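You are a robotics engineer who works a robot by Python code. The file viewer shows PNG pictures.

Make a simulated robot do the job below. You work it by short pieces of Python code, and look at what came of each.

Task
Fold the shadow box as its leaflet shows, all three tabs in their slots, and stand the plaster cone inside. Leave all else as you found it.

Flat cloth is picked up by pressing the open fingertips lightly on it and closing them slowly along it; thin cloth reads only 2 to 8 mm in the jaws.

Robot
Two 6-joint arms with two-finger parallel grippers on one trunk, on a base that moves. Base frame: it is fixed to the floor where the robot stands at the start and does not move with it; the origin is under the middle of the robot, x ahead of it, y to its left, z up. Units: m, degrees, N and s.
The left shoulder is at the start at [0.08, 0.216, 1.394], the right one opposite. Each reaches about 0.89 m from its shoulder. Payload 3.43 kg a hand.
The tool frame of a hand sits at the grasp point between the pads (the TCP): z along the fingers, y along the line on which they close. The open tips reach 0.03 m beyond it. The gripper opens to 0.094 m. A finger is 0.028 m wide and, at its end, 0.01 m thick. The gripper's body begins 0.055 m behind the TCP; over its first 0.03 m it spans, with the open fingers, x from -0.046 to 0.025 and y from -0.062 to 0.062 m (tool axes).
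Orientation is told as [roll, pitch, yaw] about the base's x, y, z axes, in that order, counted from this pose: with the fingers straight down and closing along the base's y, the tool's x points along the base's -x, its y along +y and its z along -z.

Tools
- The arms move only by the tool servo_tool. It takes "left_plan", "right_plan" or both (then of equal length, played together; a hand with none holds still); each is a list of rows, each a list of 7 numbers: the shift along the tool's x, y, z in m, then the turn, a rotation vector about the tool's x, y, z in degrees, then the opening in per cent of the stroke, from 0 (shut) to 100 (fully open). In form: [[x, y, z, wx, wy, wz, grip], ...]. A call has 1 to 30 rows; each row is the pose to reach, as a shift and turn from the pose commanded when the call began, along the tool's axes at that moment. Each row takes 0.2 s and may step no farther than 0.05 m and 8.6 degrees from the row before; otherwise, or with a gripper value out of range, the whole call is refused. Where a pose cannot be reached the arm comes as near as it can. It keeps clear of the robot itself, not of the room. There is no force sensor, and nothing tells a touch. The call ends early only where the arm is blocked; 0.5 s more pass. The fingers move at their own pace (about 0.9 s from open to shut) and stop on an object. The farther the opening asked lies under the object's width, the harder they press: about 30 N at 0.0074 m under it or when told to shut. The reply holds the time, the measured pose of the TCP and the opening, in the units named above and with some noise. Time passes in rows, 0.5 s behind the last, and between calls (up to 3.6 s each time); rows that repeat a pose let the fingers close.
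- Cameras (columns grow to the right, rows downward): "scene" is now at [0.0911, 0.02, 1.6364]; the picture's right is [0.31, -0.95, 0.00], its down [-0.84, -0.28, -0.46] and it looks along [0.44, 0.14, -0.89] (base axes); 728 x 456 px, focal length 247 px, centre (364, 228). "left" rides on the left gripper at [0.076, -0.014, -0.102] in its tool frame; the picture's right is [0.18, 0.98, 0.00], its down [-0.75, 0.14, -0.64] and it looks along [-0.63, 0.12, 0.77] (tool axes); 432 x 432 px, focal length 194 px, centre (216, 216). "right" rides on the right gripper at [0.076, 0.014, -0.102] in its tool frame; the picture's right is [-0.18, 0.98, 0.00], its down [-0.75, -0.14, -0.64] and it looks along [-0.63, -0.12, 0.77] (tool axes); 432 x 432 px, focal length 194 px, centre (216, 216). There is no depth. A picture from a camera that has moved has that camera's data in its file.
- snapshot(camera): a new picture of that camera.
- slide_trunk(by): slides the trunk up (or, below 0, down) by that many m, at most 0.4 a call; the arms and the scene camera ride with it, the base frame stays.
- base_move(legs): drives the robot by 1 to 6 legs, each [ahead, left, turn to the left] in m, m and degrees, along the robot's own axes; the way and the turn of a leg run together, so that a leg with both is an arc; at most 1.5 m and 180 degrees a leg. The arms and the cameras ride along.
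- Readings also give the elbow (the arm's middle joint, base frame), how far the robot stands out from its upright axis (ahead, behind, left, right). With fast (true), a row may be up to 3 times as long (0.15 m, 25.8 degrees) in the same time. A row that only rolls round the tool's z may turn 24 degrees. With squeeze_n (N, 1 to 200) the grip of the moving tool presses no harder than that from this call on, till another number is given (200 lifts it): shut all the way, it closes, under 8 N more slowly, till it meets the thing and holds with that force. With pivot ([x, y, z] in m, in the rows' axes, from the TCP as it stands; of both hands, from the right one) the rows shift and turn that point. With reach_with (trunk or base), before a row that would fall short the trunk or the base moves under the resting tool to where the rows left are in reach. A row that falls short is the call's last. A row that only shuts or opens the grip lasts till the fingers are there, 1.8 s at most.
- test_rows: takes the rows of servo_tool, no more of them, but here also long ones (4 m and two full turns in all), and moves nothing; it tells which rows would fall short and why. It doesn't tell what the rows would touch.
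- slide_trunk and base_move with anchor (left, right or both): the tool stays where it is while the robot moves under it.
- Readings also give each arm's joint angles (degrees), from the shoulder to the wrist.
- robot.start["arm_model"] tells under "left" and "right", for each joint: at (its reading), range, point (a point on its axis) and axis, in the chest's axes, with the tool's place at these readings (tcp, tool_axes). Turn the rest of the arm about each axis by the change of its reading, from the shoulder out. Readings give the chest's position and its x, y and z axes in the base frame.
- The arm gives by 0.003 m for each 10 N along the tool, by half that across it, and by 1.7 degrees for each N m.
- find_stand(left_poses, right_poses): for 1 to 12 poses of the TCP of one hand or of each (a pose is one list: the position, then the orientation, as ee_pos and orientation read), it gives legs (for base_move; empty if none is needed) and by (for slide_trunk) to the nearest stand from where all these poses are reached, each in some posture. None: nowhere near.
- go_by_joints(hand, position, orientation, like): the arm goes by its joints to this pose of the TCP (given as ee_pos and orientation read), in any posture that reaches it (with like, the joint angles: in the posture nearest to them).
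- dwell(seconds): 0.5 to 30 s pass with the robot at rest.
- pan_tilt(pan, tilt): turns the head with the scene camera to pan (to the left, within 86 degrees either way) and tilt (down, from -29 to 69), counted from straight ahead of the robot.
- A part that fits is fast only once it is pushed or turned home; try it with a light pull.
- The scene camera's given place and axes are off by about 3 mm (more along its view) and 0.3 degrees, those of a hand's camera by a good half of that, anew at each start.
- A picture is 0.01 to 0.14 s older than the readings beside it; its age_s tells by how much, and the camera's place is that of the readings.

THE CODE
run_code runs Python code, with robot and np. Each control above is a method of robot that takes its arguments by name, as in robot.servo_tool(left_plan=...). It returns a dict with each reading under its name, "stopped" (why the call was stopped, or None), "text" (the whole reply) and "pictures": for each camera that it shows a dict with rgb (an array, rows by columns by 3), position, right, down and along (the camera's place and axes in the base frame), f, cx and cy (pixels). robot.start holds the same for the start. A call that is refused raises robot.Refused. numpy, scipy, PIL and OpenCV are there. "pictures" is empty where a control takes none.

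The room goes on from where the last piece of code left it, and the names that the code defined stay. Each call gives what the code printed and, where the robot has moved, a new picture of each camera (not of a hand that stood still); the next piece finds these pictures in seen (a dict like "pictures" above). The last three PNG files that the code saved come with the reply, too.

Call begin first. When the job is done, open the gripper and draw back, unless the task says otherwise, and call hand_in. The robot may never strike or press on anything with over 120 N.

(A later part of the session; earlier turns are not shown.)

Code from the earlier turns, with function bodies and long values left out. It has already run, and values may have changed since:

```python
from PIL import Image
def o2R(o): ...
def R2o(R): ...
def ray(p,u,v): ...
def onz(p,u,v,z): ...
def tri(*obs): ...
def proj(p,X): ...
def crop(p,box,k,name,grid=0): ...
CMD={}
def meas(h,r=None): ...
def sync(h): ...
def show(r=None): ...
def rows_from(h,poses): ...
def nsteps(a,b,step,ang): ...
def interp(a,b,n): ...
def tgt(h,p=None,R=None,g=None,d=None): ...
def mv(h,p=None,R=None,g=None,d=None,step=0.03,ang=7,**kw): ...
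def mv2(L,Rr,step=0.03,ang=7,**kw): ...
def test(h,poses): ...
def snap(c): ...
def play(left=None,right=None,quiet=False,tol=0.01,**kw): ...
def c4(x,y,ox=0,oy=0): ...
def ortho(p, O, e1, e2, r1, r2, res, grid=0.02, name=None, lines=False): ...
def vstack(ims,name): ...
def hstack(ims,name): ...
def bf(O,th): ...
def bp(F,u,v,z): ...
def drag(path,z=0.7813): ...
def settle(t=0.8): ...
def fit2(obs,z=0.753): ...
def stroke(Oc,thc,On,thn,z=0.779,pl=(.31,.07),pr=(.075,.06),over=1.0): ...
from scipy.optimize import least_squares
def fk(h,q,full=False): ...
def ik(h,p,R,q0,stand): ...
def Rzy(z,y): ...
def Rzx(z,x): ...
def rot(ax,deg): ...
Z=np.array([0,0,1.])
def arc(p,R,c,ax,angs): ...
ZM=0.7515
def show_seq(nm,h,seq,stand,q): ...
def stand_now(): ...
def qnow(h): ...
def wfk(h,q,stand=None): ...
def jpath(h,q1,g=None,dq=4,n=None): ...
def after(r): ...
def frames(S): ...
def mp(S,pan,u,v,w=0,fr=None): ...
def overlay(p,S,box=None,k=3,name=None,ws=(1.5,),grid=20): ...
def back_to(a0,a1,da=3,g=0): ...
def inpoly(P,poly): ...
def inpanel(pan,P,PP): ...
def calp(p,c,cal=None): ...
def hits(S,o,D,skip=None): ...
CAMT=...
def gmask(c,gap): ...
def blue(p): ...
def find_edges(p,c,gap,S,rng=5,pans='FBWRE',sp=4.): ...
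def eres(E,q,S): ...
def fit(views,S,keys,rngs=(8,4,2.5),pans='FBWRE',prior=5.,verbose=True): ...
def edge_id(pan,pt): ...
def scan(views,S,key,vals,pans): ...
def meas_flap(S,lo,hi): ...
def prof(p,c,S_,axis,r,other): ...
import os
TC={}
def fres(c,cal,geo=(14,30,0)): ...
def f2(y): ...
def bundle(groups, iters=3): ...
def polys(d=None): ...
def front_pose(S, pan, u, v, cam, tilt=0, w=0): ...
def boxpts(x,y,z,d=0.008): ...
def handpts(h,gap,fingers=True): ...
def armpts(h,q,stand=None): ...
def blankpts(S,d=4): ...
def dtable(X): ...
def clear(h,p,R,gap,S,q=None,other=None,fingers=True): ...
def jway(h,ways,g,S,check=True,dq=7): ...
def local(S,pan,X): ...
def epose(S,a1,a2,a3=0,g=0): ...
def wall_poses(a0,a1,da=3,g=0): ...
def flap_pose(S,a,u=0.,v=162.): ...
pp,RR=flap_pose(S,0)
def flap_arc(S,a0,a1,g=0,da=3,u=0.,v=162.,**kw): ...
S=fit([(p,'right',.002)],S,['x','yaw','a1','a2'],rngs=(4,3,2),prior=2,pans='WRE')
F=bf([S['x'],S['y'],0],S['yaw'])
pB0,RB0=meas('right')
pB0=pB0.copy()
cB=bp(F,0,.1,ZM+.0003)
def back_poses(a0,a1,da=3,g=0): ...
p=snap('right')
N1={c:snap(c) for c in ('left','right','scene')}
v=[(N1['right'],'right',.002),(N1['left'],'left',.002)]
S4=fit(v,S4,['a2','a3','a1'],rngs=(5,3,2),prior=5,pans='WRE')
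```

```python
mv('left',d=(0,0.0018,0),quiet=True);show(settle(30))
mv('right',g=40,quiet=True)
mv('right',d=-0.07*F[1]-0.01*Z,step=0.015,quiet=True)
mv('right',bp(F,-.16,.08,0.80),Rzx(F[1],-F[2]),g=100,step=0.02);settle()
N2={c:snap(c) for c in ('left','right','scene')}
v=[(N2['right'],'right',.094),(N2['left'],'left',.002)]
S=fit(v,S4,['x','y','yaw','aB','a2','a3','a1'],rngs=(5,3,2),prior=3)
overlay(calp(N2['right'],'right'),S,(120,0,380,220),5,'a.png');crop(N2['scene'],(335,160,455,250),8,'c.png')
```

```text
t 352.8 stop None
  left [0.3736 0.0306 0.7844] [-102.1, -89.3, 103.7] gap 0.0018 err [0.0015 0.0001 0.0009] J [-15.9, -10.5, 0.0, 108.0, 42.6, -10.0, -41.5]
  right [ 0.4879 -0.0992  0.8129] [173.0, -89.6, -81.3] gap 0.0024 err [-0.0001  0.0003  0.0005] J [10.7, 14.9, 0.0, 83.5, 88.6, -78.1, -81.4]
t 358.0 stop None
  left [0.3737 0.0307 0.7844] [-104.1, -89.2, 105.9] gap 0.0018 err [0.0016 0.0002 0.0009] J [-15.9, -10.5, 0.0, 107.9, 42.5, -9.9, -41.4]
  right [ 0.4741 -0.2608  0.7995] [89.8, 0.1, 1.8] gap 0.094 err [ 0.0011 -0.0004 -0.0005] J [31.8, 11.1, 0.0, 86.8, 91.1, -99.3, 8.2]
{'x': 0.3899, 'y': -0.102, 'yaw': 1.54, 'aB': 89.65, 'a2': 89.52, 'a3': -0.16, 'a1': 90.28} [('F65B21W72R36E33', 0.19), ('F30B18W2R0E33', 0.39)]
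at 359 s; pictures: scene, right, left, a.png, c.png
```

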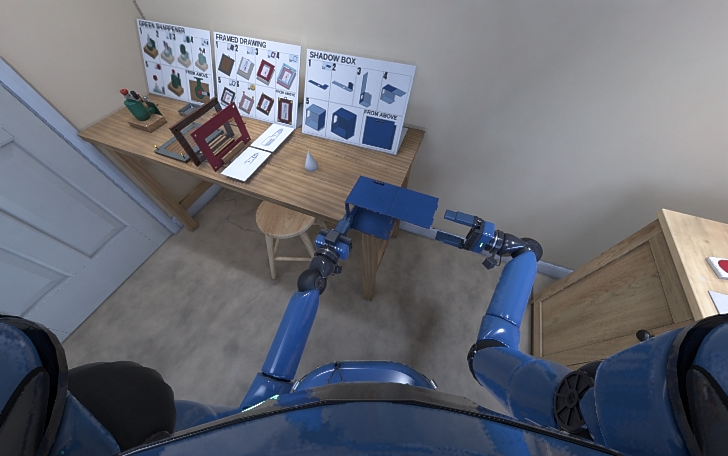

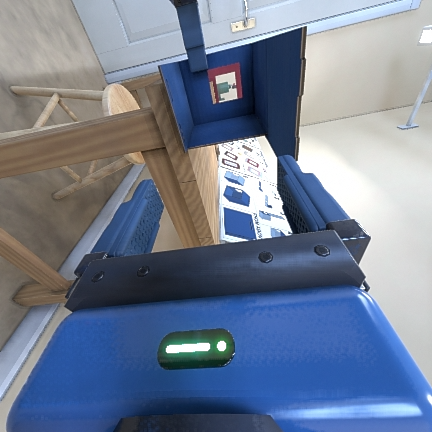

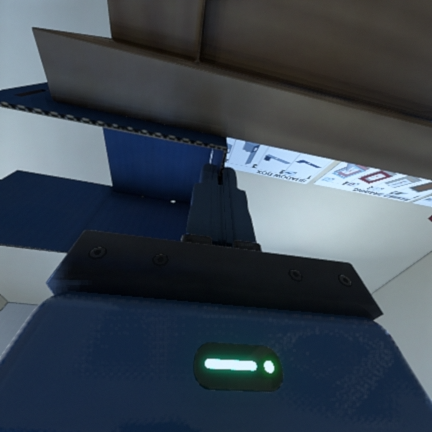

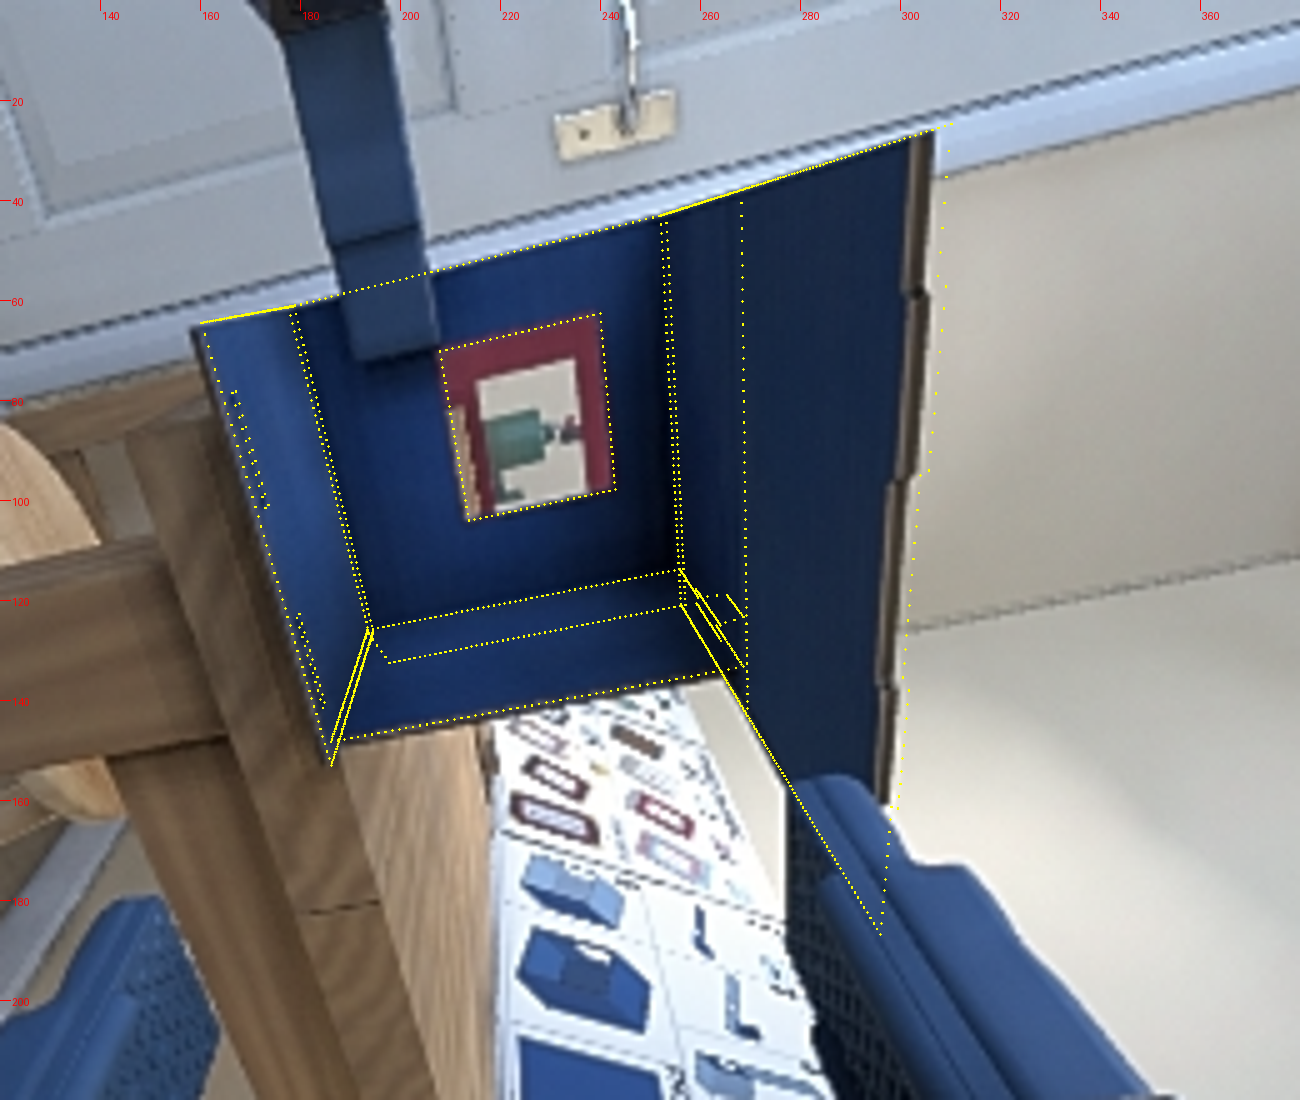

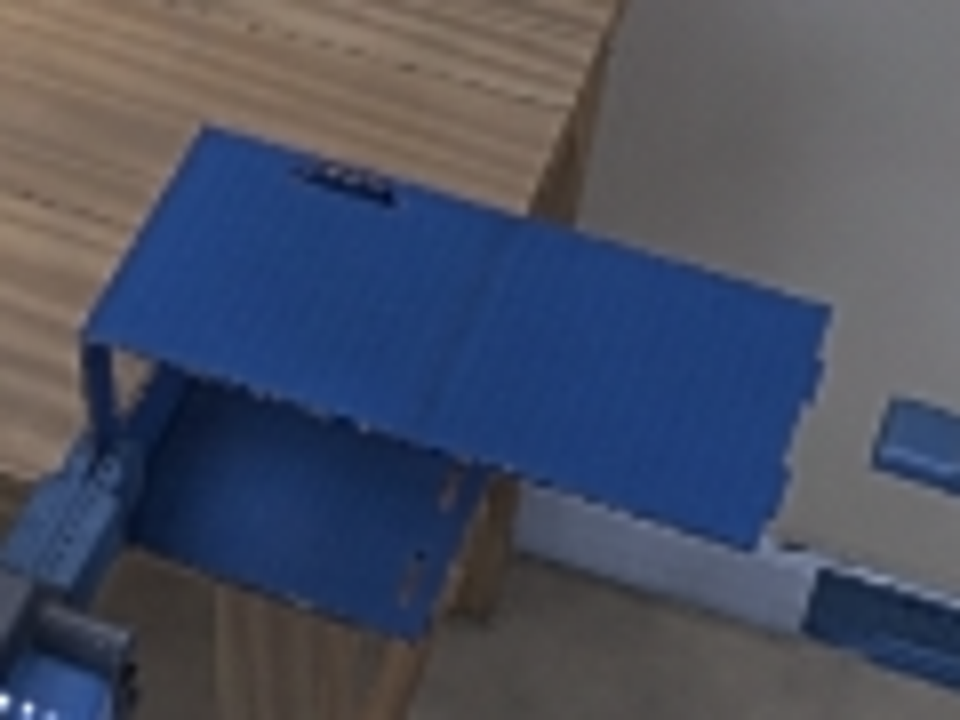

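```python
F=bf([S['x'],S['y'],0],S['yaw']);print(local(S,'W',meas('left')[0]))
RE=(372.3+30,-13)
def epose(S,a1,a2,a3=0,g=0): return front_pose(dict(S,a1=a1,a2=a2,a3=a3),'E',*RE,1)+(g,)
pre=front_pose(S,'E',RE[0]+30,-60,1);qpre,e=ik('right',*pre,[-38,-10,0,127,-78,-62,-25],stand_now());print(qpre,e)
PW=jway('right',[[35,5,0,105,40,-90,0],[-5,-20,0,128,-40,-65,-20],qpre],35,S)
seq=[epose(S,90.3,88,a) for a in (0,20,45,70,92)]
show_seq('R','right',[a[:2] for a in seq],stand_now(),qpre)
print([clear('right',a[0],a[1],.002,dict(S,a3=k,a2=88),fingers=False) for a,k in zip(seq,(0,20,45,70,92))])
```

```text
[165.0951 -12.4942  -1.0826]
[-50.7121 -12.6162   0.     126.1372 -83.2436 -74.8963 -24.7758] 3.5862975900431546e-16
65 rows; min clearances {'table': 118, 'blank': 8, 'hand': 74, 'a_table': 219, 'a_blank': 99, 'a_hand': 99, 'a_arm': 39}
   R [ 0.377 -0.121  0.876] [-44.  -5. 120. -80. -69. -28.] 
   R [ 0.377 -0.119  0.866] [-44.  -6. 118. -81. -69.  -6.] 
   R [ 0.377 -0.113  0.855] [-44.  -5. 116. -82. -69.  21.] 
   R [ 0.377 -0.102  0.847] [-45.  -4. 113. -82. -69.  48.] 
   R [ 0.377 -0.091  0.845] [-46.  -2. 111. -83. -70.  70.] 
[{'table': 103, 'blank': 68, 'hand': 45}, {'table': 103, 'blank': 68, 'hand': 25}, {'table': 94, 'blank': 68, 'hand': 12}, {'table': 96, 'blank': 68, 'hand': 10}, {'table': 108, 'blank': 68, 'hand': 3}]
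at 359 s; pictures: none, as the robot has not moved
```

```python
q=calp(TC['right'],'right')
for uv in ((90,261),(333,229),(65,308),(365,275),(8,420),(68,315),(360,288)):
    o,d=ray(q,*uv);print(uv,(o+d*(0.025-o[0])/d[0]).round(4))
pre=front_pose(S,'E',RE[0]+30,-70,1);qpre,e=ik('right',*pre,qpre,stand_now())
qm2,e=ik('right',pre[0]-0.10*F[1]-0.04*Z,rot(F[1],15)@pre[1],qpre,stand_now());print(qm2)
PW=jway('right',[[35,5,0,105,40,-90,0],[-5,-22,0,122,-40,-65,-20],qm2,qpre],35,S)
```

```text
(90, 261) [ 0.025  -0.0463 -0.0573]
(333, 229) [ 0.025   0.0469 -0.0562]
(65, 308) [ 0.025  -0.0448 -0.0762]
(365, 275) [ 0.025   0.0473 -0.0746]
(8, 420) [ 0.025  -0.0421 -0.1016]
(68, 315) [ 0.025  -0.0421 -0.0787]
(360, 288) [ 0.025   0.0441 -0.0781]
[-41.9781 -28.6801   0.     139.7898 -65.946  -73.0798 -28.4758]
73 rows; min clearances {'table': 128, 'blank': 31, 'hand': 74, 'a_table': 231, 'a_blank': 110, 'a_hand': 100, 'a_arm': 38}
at 359 s; pictures: none, as the robot has not moved
```

```python
def handpts(h,gap,fingers=True):
    P=[boxpts((-.046,.025),(-.049,.049),(-.085,-.055)),boxpts((-.046,.035),(-.049,.049),(-.115,-.085)),boxpts((-.04,.04),(-.04,.04),(-.245,-.115),.015),CAMT[h][0]+boxpts((-.02,.025),(-.02,.02),(-.03,.012))]
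    if fingers:
        for sgn in (-1,1): P+=[boxpts((-.014,.014),sorted((sgn*gap/2,sgn*(gap/2+.011))),(0.01,.03),.005),boxpts((-.015,.015),sorted((sgn*gap/2,sgn*(gap/2+.02))),(-.075,.01),.005)]
    return np.vstack(P)
play(right=PW,quiet=True)
mv('right',*front_pose(S,'E',RE[0],-45,1),step=0.015,quiet=True);show(settle())
p=snap('right')
S4=fit([(p,'right',.033)],S,['x','y','yaw','a2','a3','a1'],rngs=(5,3,2),prior=2)
overlay(calp(p,'right'),S,(100,40,380,260),5,'a.png')
test('right',[epose(S,90.3,89.5,0,35)]+[epose(S,90.3,88,a,35) for a in np.linspace(4,92,23)])
```

```text
t 376.6 stop None
  left [0.3737 0.0307 0.7844] [-103.9, -89.4, 105.6] gap 0.0018 err [0.0016 0.0002 0.0009] J [-15.9, -10.5, 0.0, 108.0, 42.5, -9.9, -41.4]
  right [ 0.3457 -0.1242  0.8716] [-89.9, 0.4, 91.5] gap 0.0332 err [ 0.0003 -0.0026 -0.0006] J [-49.3, -7.7, 0.0, 121.5, -82.5, -73.7, -25.2]
{'x': 0.3899, 'y': -0.0992, 'yaw': 1.65, 'a2': 89.64, 'a3': 0.39, 'a1': 90.4} [('F48B21W0R3E47', 0.2)]
every row is in reach
at 377 s; pictures: scene, right, a.png
```

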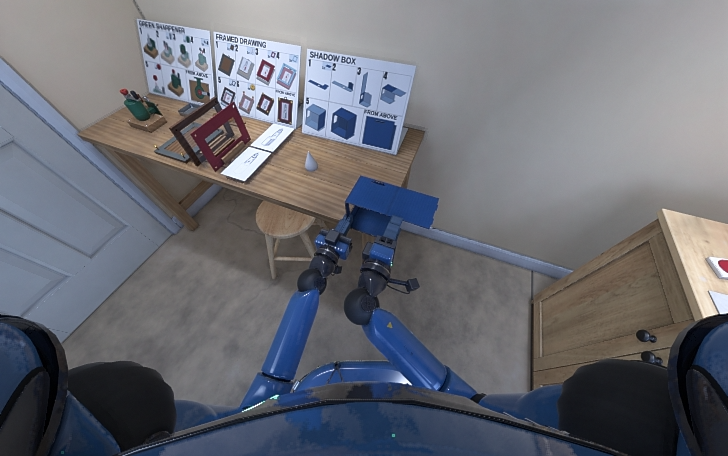

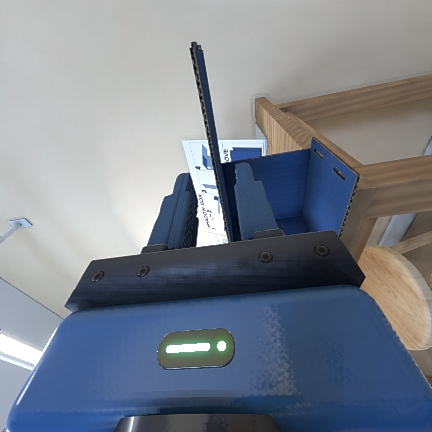

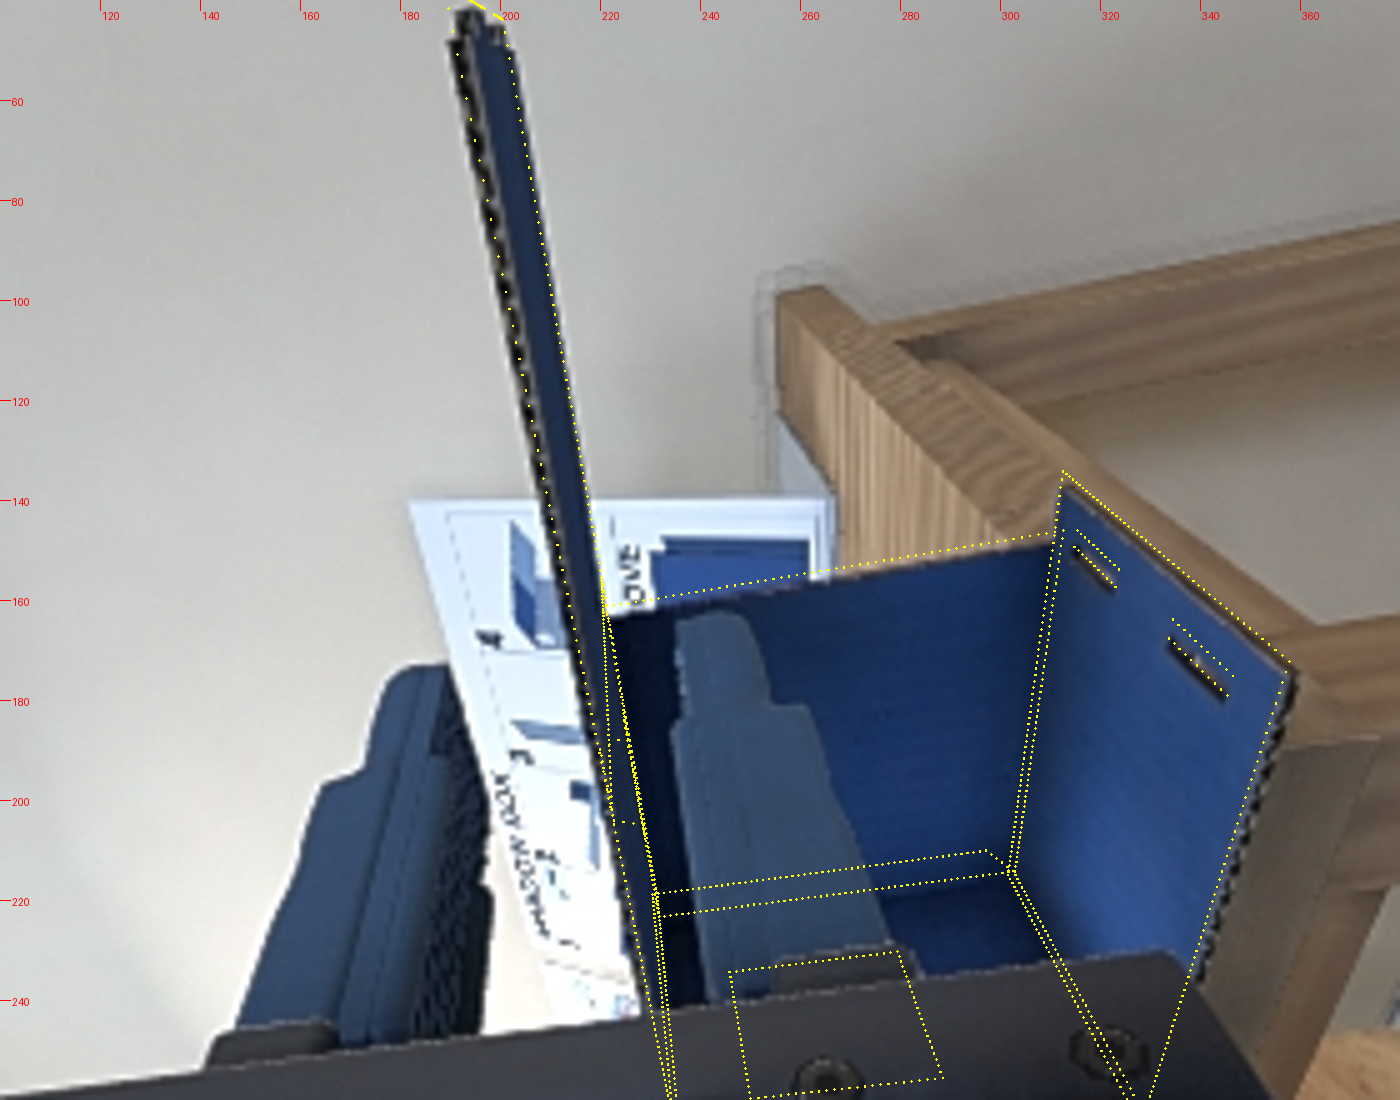

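```python
S=dict(S4,y=-.0997,a3=0.);F=bf([S['x'],S['y'],0],S['yaw'])
mv('right',*epose(S,90.4,89.6)[:2],step=0.008,quiet=True);settle(0.6)
mv('right',g=0,squeeze_n=15);settle(0.4)
pm,Rm=meas('right');print(local(S,'E',pm))
oE,ME=frames(S)['E'];GP=ME.T@(pm-oE);GR=ME.T@Rm
def held(S,a2,a3,g=0):
    o,M=frames(dict(S,a2=a2,a3=a3))['E'];return (o+M@GP,M@GR,g)
play(right=[held(S,88.6,0),held(S,87.6,0)]+[held(S,87.6,a) for a in np.linspace(3,75,25)]);settle(0.6)
p=snap('right')
S4=fit([(p,'right',.002)],dict(S,a2=87.6,a3=75),['x','y','yaw','a2','a3','a1'],rngs=(5,3,2),prior=2)
overlay(calp(p,'right'),dict(S,a2=87.6,a3=75),(100,0,380,220),5,'a.png')
```

```text
t 380.4 stop None
  left [0.3737 0.0307 0.7844] [-100.6, -89.3, 102.4] gap 0.0018 err [0.0016 0.0002 0.0009] J [-15.9, -10.5, 0.0, 108.0, 42.4, -10.0, -41.2]
  right [ 0.3784 -0.1169  0.8717] [-89.8, -0.1, 91.9] gap 0.0016 err [0.001  0.0018 0.0001] J [-43.8, -5.5, 0.0, 119.4, -79.8, -68.4, -25.8]
Traceback (most recent call last):
  File "code65", line 3, in <module>
    mv('right',g=0,squeeze_n=15);settle(0.4)
                                 ~~~~~~^^^^^
  File "code12", line 2, in settle
    r=robot.dwell(seconds=t);ST['last']=r;return r
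Refused: 0.4 is not a number from 0.5 to 30
at 380 s; pictures: scene, right, left
```

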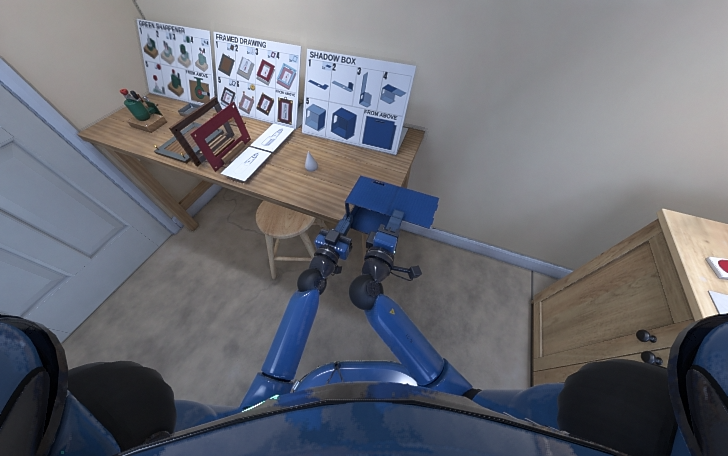

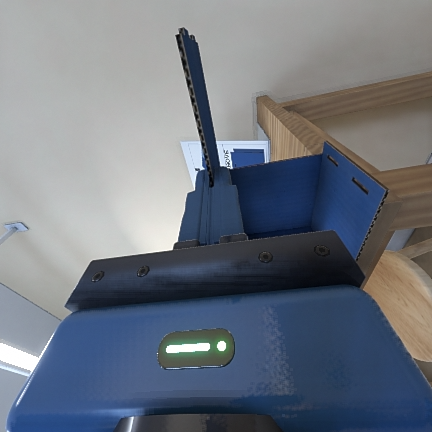

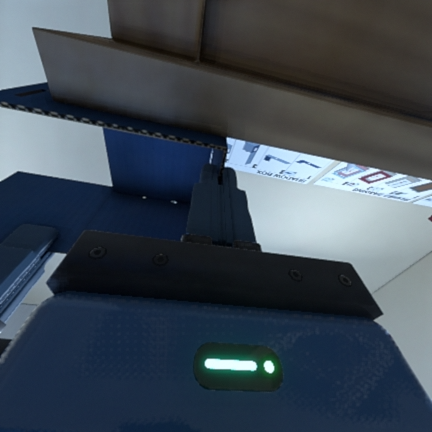

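```python
settle(0.5)
pm,Rm=meas('right');print(local(S,'E',pm))
oE,ME=frames(S)['E'];GP=ME.T@(pm-oE);GR=ME.T@Rm
def held(S,a2,a3,g=0):
    o,M=frames(dict(S,a2=a2,a3=a3))['E'];return (o+M@GP,M@GR,g)
play(right=[held(S,88.6,0),held(S,87.6,0)]+[held(S,87.6,a) for a in np.linspace(3,75,25)]);settle(0.6)
p=snap('right')
S4=fit([(p,'right',.002)],dict(S,a2=87.6,a3=75),['x','y','yaw','a2','a3','a1'],rngs=(5,3,2),prior=2)
overlay(calp(p,'right'),dict(S,a2=87.6,a3=75),(100,0,380,220),5,'a.png')
```

```text
[400.4197 -11.9477  -0.2019]
t 386.7 stop None
  left [0.3738 0.0309 0.7844] [-106.5, -89.5, 108.3] gap 0.0018 err [0.0017 0.0004 0.0009] J [-16.0, -10.4, 0.0, 107.9, 41.4, -9.8, -40.5]
  right [ 0.3781 -0.0953  0.8481] [-91.0, -72.9, 93.2] gap 0.0022 err [ 0.0003  0.0017 -0.0008] J [-45.1, -3.5, 0.0, 112.7, -82.5, -68.5, 52.5]
{'x': 0.3903, 'y': -0.0992, 'yaw': 1.72, 'a2': 87.3, 'a3': 75.57, 'a1': 89.34} [('F53B22W49R1E53', 0.24)]
at 387 s; pictures: scene, right, left, a.png
```

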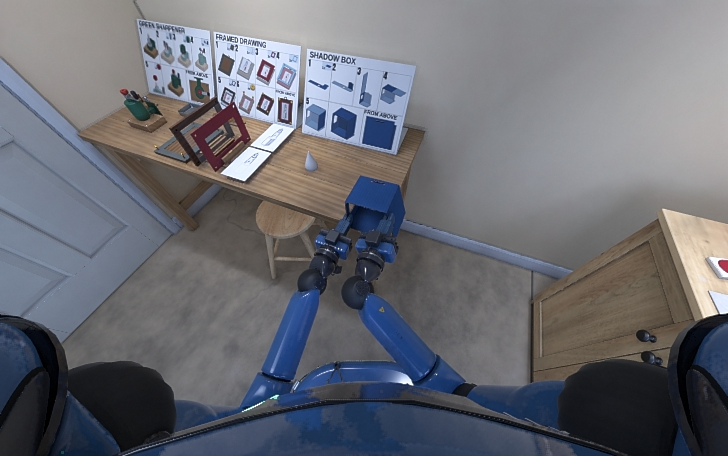

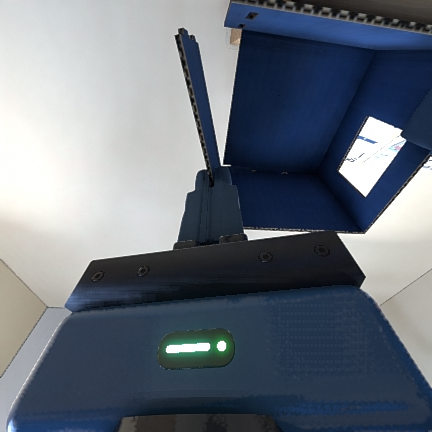

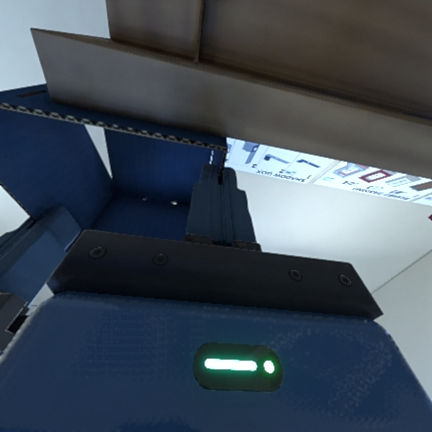

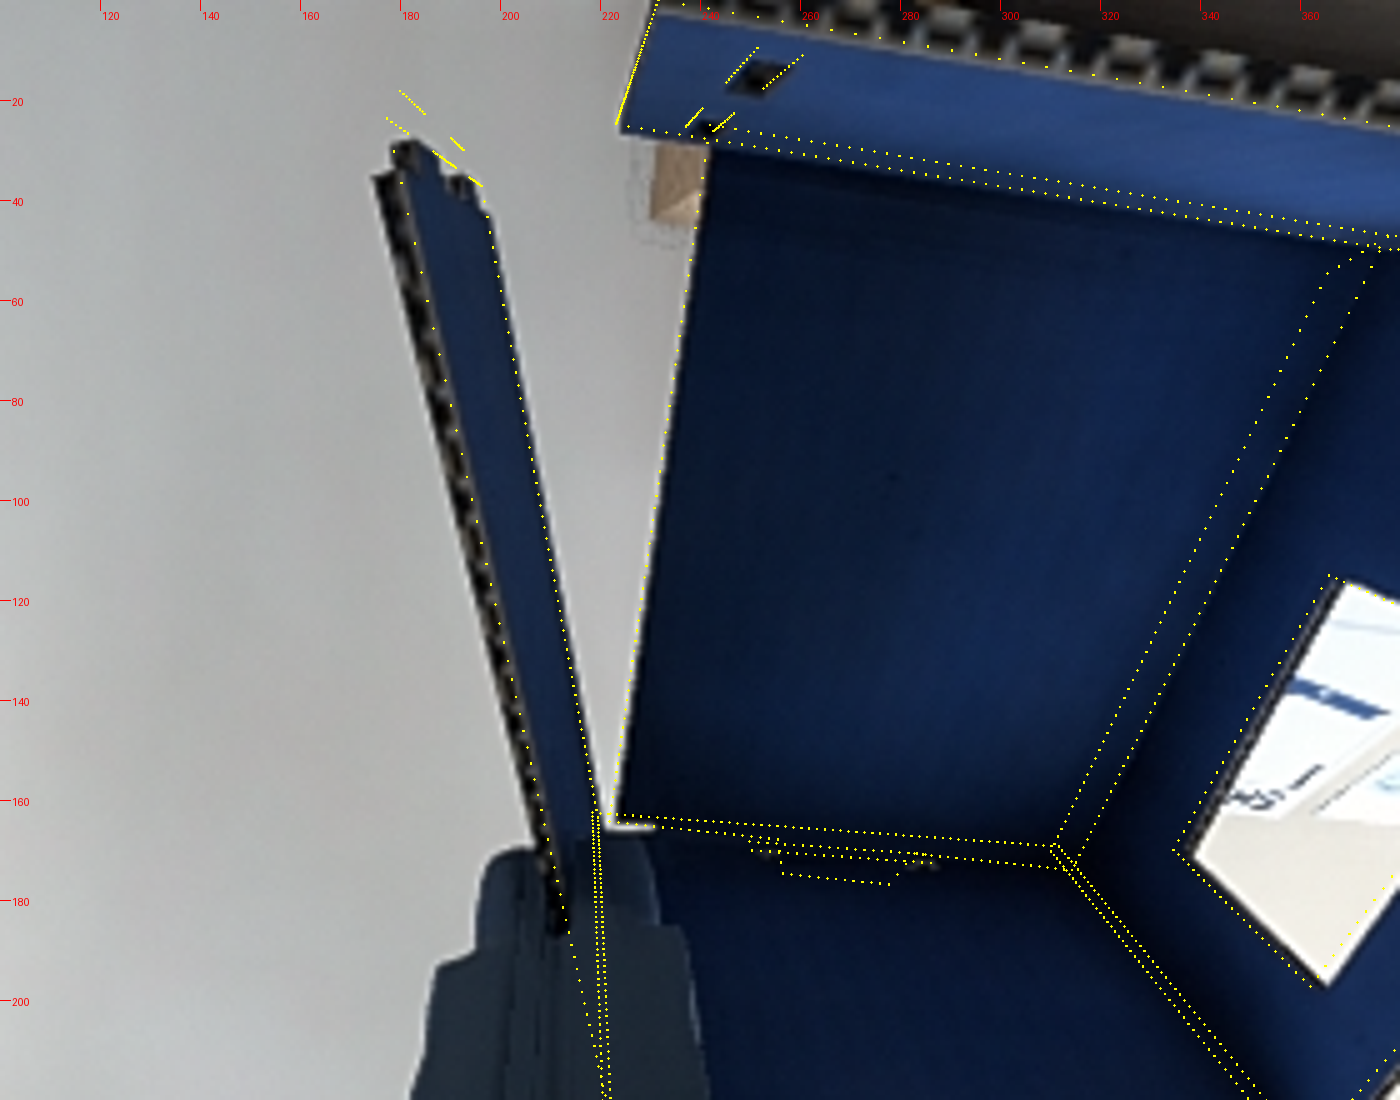

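```python
KEYS=['x','y','z','yaw','tv','tu','a1','a2','a3','aB']
def tabinfo(S):
    return [local(S,'F',mp(S,'E',493.5,v)).round(1) for v in (25,75)]
S4=fit([(p,'right',.002)],S4,KEYS,rngs=(6,4,3,2),prior=1.5);print(tabinfo(S4),local(S4,'E',meas('right')[0]))
overlay(calp(p,'right'),S4,(160,0,300,80),10,'a.png',ws=(1.5,-1.5))
```

```text
{'x': 0.3901, 'y': -0.0996, 'z': 0.7523, 'yaw': 1.75, 'tv': -0.5, 'tu': -0.32, 'a1': 89.82, 'a2': 87.27, 'a3': 75.87, 'aB': 89.78} [('F56B25W44R1E54', 0.16)]
[array([-22.8,  25. ,  10.3]), array([-22.8,  75. ,  10.3])] [403.7393 -11.2242   0.5794]
at 387 s; pictures: a.png
```

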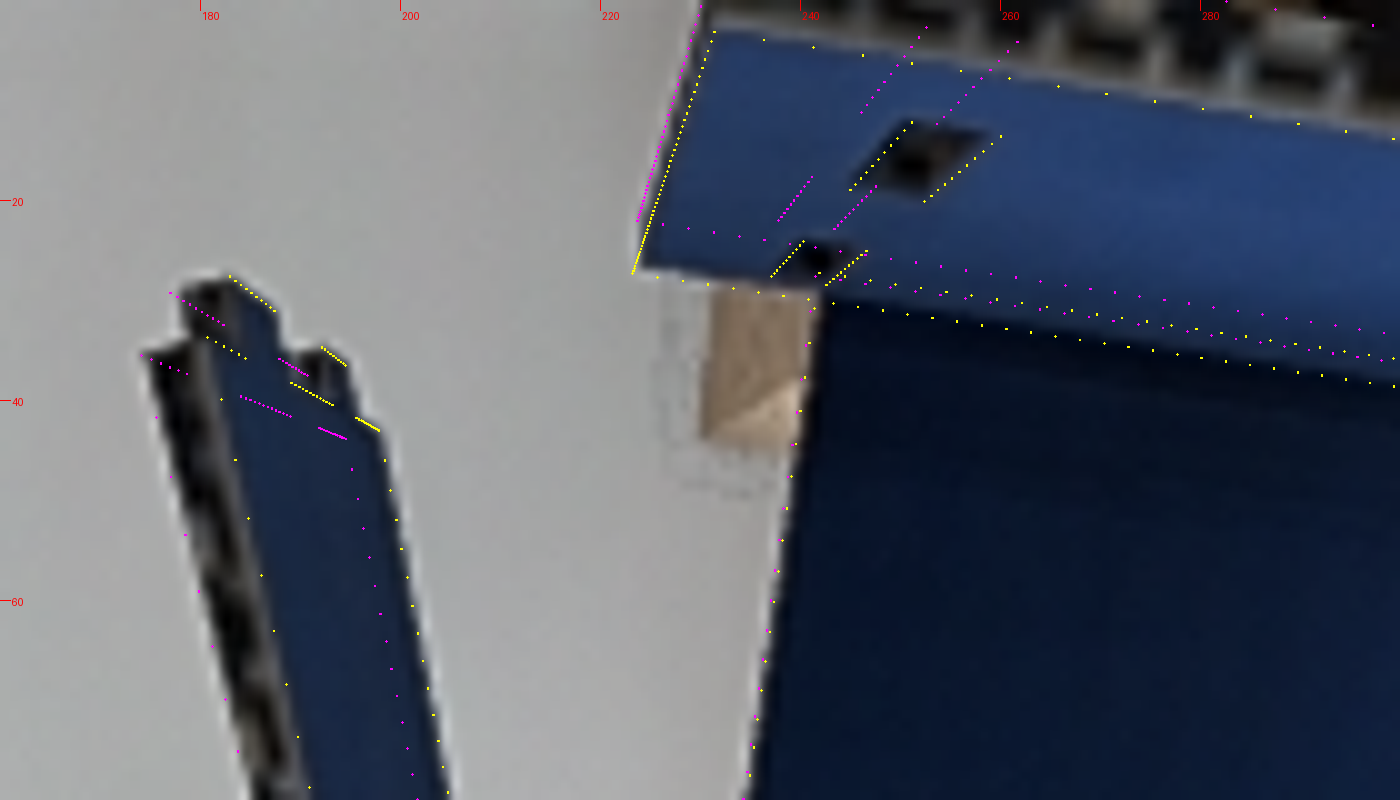

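```python
S=dict(S4)
def regrip_model(S):
    global GP,GR
    o,M=frames(S)['E'];GP=M.T@(CMD['right'][0]-o);GR=M.T@CMD['right'][1]
def solve_tab(S,u,z):
    r=least_squares(lambda a:(local(S,'F',mp(dict(S,a2=a[0],a3=a[1]),'E',493.5,50))[[0,2]]-[u,z]),[88,90]);return r.x
regrip_model(S);a2t,a3t=solve_tab(S,11.5,4.0);print(a2t,a3t)
play(right=[held(S,S['a2']+(a2t-S['a2'])*t,S['a3']+(a3t-S['a3'])*t) for t in np.linspace(0,1,11)[1:]]);settle(1.0)
p=snap('right')
S=fit([(p,'right',.002)],dict(S,a2=a2t,a3=a3t),KEYS,rngs=(4,3,2),prior=1.0);print(tabinfo(S))
overlay(calp(p,'right'),S,(140,0,260,70),12,'a.png',ws=(1.5,-1.5));crop(p,(140,0,260,70),12,'b.png',10)
```

```text
87.7431952850229 91.87632979382244
t 389.6 stop None
  left [0.3731 0.0307 0.7839] [-100.0, -89.6, 101.8] gap 0.0018 err [0.001  0.0002 0.0004] J [-15.9, -10.5, 0.0, 108.0, 41.7, -10.0, -40.9]
  right [ 0.3771 -0.089   0.8463] [-119.5, -89.5, 121.3] gap 0.0022 err [-0.0005 -0.0007  0.0002] J [-45.8, -2.3, 0.0, 111.1, -82.9, -69.3, 69.6]
{'x': 0.3881, 'y': -0.0996, 'z': 0.7528, 'yaw': 1.48, 'tv': -0.27, 'tu': -0.14, 'a1': 89.81, 'a2': 88.06, 'a3': 91.39, 'aB': 89.78} [('F31B1W50R24E20', 0.16)]
[array([11.1, 25. ,  3.4]), array([11.1, 75. ,  3.4])]
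at 391 s; pictures: scene, right, left, a.png, b.png
```

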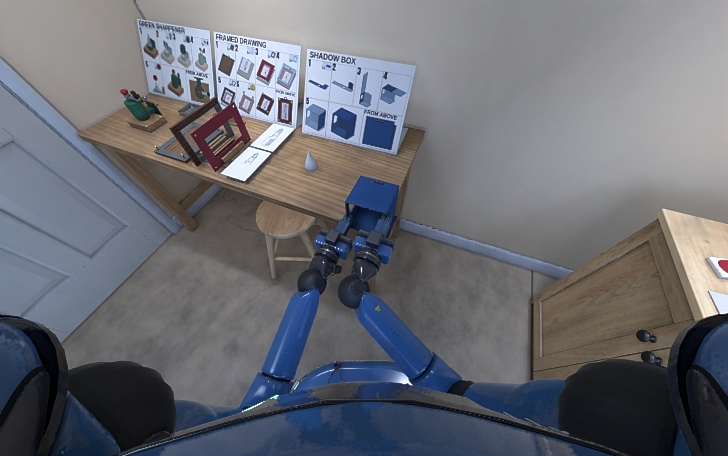

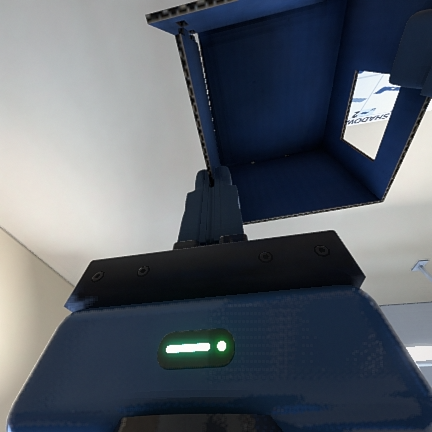

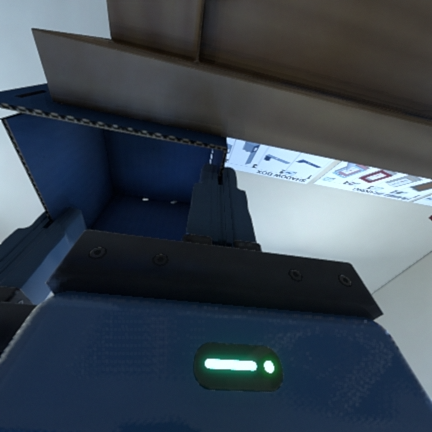

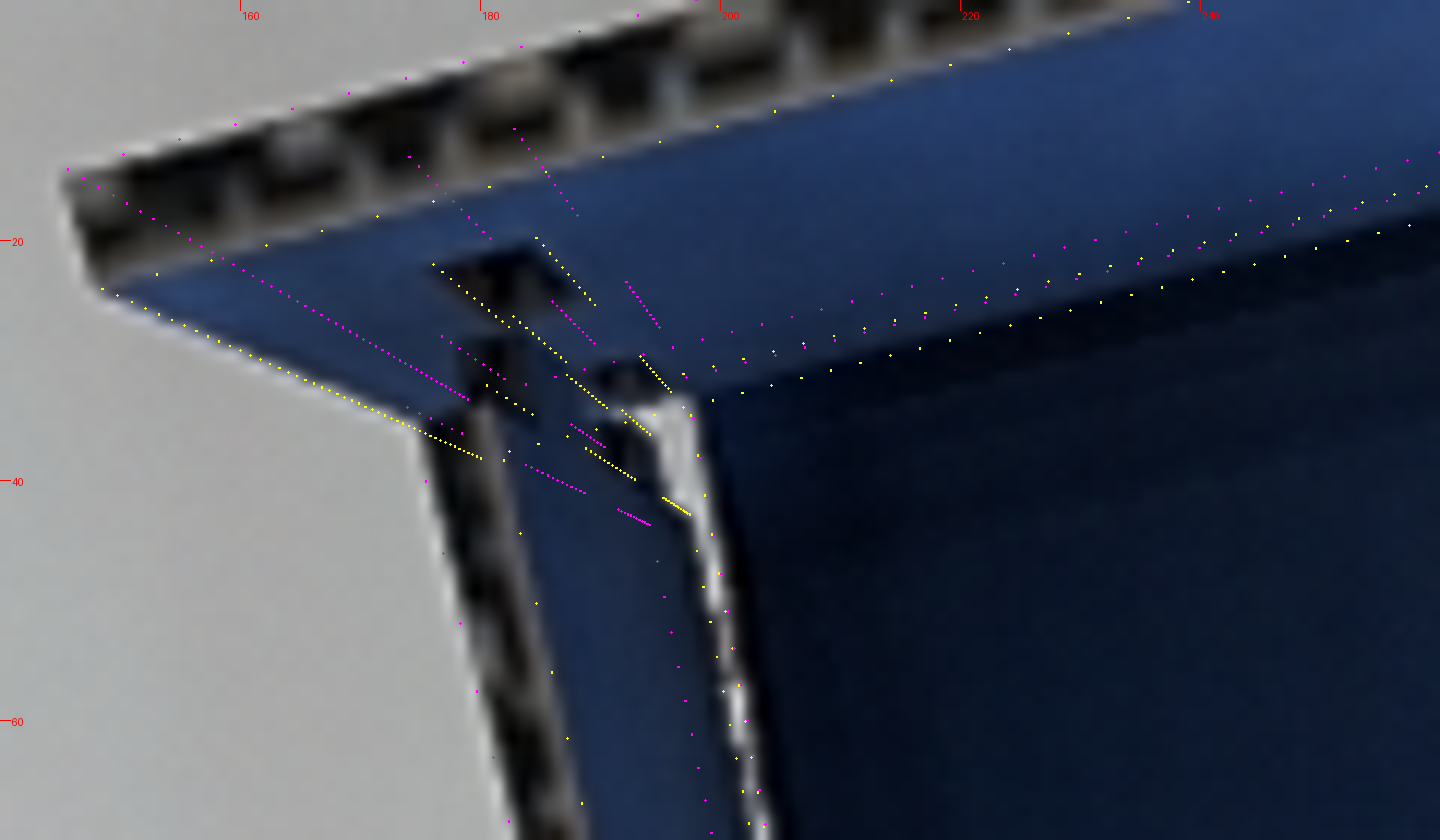

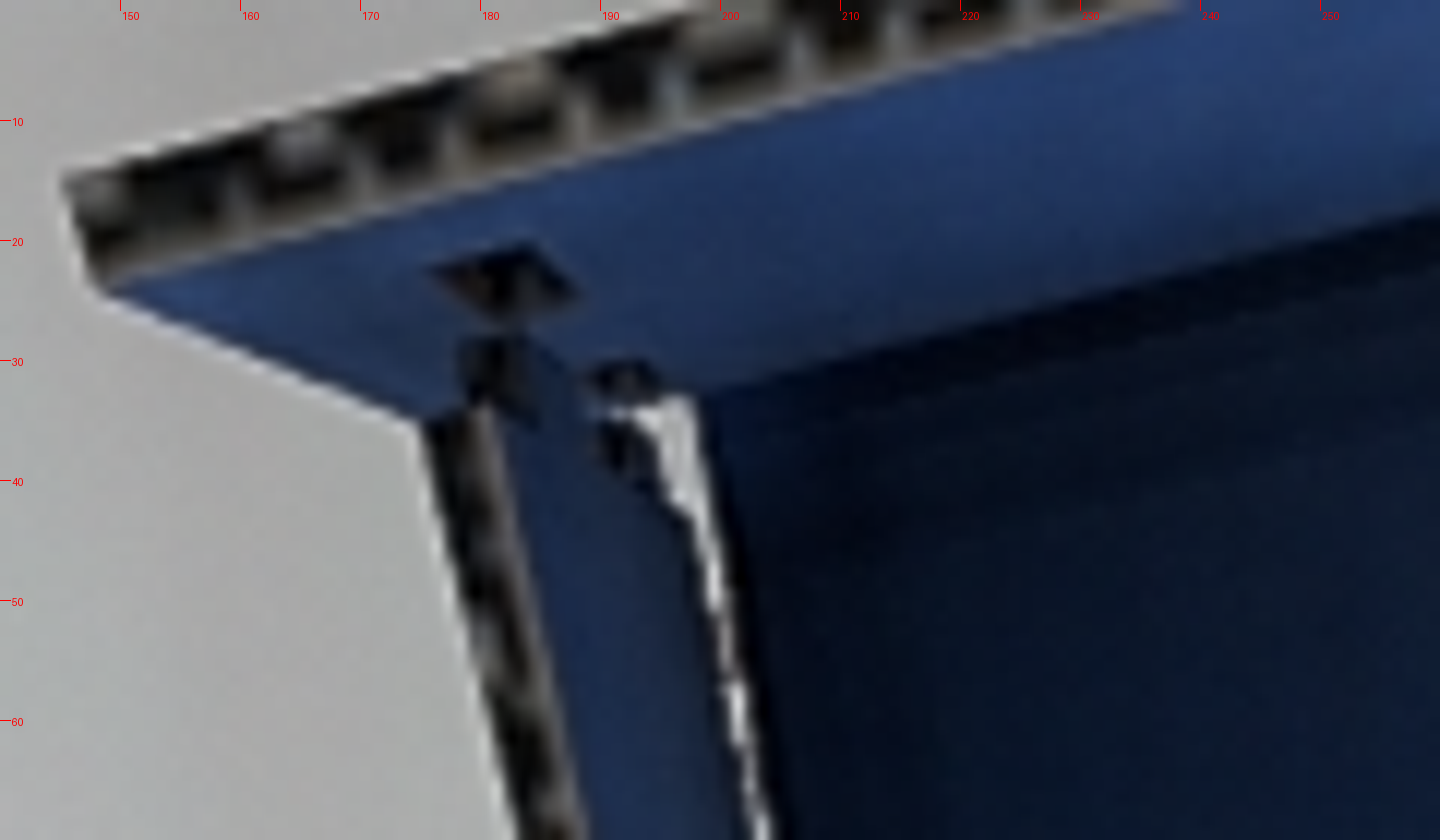

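```python
regrip_model(S);u0=tabinfo(S)[0][0];ims=[]
for z in (1.5,0.0,-1.5):
    a2t,a3t=solve_tab(S,u0+0.4,z)
    play(right=[held(S,a2t,a3t)]*2);settle(0.5);p=snap('right')
    crop(p,(140,0,240,60),8,'_t.png',10);ims.append(Image.open('_t.png').copy())
os.remove('_t.png');vstack(ims,'a.png')
S4=fit([(p,'right',.002)],dict(S,a2=a2t,a3=a3t),KEYS,rngs=(4,3,2),prior=1.0);print(tabinfo(S4))
```

```text
t 391.0 stop None
  left [0.3731 0.0307 0.7839] [-102.6, -89.5, 104.4] gap 0.0018 err [0.001  0.0002 0.0004] J [-16.0, -10.5, 0.0, 108.0, 41.6, -9.9, -40.7]
  right [ 0.3764 -0.0885  0.844 ] [-117.4, -89.4, 119.2] gap 0.0022 err [-0.0012 -0.0002 -0.0002] J [-45.8, -2.3, 0.0, 110.8, -83.1, -69.3, 69.8]
t 392.0 stop None
  left [0.3731 0.0307 0.7839] [-102.5, -89.5, 104.3] gap 0.0018 err [0.001  0.0002 0.0004] J [-16.0, -10.5, 0.0, 108.0, 41.6, -9.9, -40.7]
  right [ 0.3774 -0.0875  0.8431] [-118.7, -89.5, 120.6] gap 0.0022 err [-0.0002  0.0008  0.0004] J [-45.8, -2.4, 0.0, 110.4, -83.2, -69.2, 70.3]
t 393.0 stop None
  left [0.3731 0.0306 0.7838] [-114.1, -89.5, 115.9] gap 0.0018 err [0.001  0.0001 0.0003] J [-16.0, -10.5, 0.0, 107.9, 41.8, -9.8, -41.0]
  right [ 0.3773 -0.0877  0.8427] [-130.7, -89.5, 132.6] gap 0.0022 err [-0.0003  0.0006  0.0015] J [-45.8, -2.4, 0.0, 110.3, -83.3, -69.2, 70.6]
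{'x': 0.388, 'y': -0.0993, 'z': 0.7522, 'yaw': 1.27, 'tv': -0.18, 'tu': 0.15, 'a1': 89.94, 'a2': 90.32, 'a3': 89.45, 'aB': 89.78} [('F27B0W53R22E15', 0.15)]
[array([11.7, 25. , -1.6]), array([11.7, 75. , -1.6])]
at 394 s; pictures: scene, right, left, a.png
```

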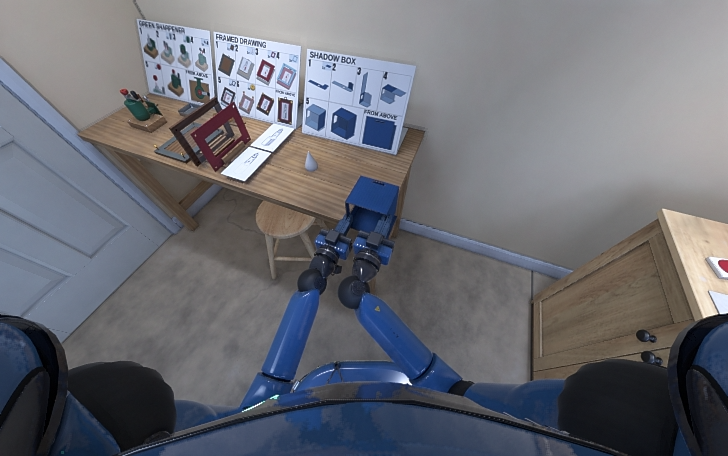

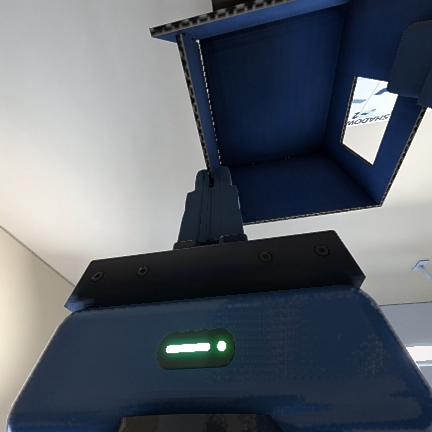

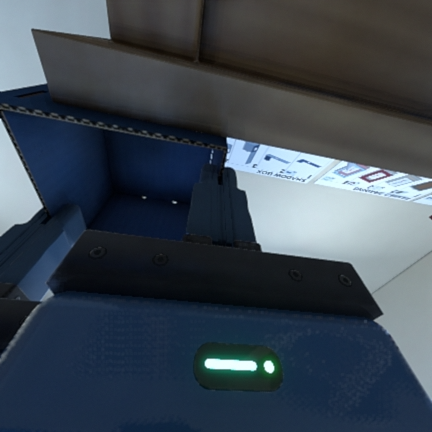

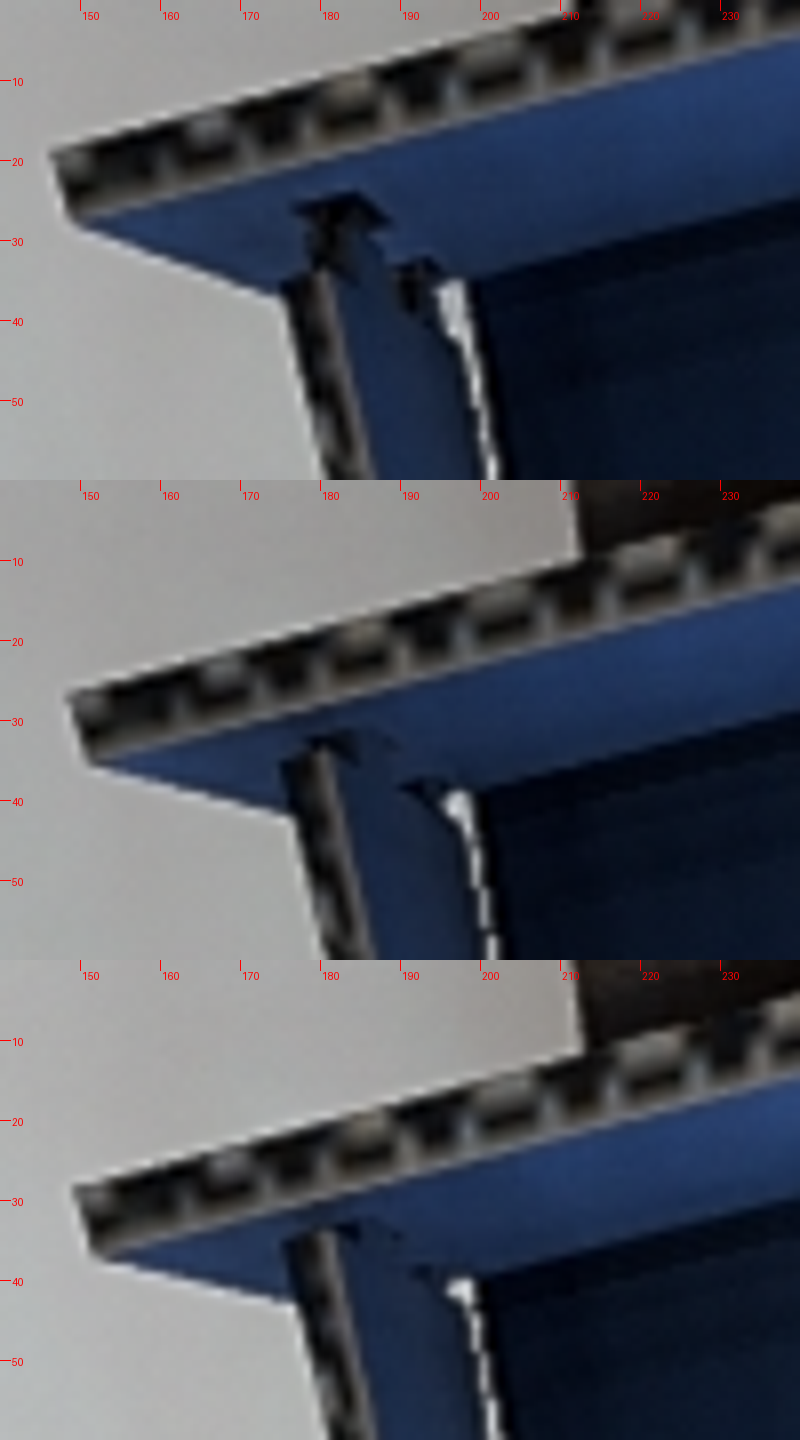

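```python
S=dict(S4);settle(30);show(settle(30))
mv('right',g=12,quiet=True);settle(2);pa=snap('right')
mv('right',g=35,quiet=True)
mv('right',d=-0.04*F[2]-0.012*Z,step=0.01);settle(2);p=snap('right')
S4=fit([(p,'right',.033)],S,KEYS,rngs=(4,3,2),prior=1.0);print(tabinfo(S4))
crop(pa,(140,0,240,60),8,'a.png',10);crop(p,(130,0,400,220),5,'b.png',20)
```

```text
t 453.5 stop None
  left [0.3732 0.0307 0.7838] [-104.2, -89.5, 106.1] gap 0.0018 err [0.0011 0.0002 0.0003] J [-16.0, -10.5, 0.0, 108.0, 41.6, -9.9, -40.7]
  right [ 0.3773 -0.0886  0.8401] [-118.5, -89.5, 120.6] gap 0.0022 err [-0.0003 -0.0003 -0.0011] J [-45.8, -2.4, 0.0, 110.2, -83.3, -69.2, 70.6]
t 458.4 stop None
  left [0.3732 0.0307 0.7838] [-104.4, -89.4, 106.3] gap 0.0018 err [0.0011 0.0002 0.0003] J [-16.0, -10.4, 0.0, 108.0, 41.7, -9.9, -40.8]
  right [ 0.3377 -0.0882  0.8282] [-119.3, -89.4, 121.3] gap 0.0329 err [ 0.0001  0.0012 -0.001 ] J [-52.3, -4.8, 0.0, 110.4, -86.0, -75.2, 73.4]
{'x': 0.3884, 'y': -0.0998, 'z': 0.7523, 'yaw': 1.32, 'tv': -0.3, 'tu': -0.15, 'a1': 89.59, 'a2': 90.0, 'a3': 89.78, 'aB': 89.78} [('F0B0W57R10E31', 0.16)]
[array([11.7, 25. , -0.3]), array([11.7, 75. , -0.3])]
at 460 s; pictures: scene, right, left, a.png, b.png
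```

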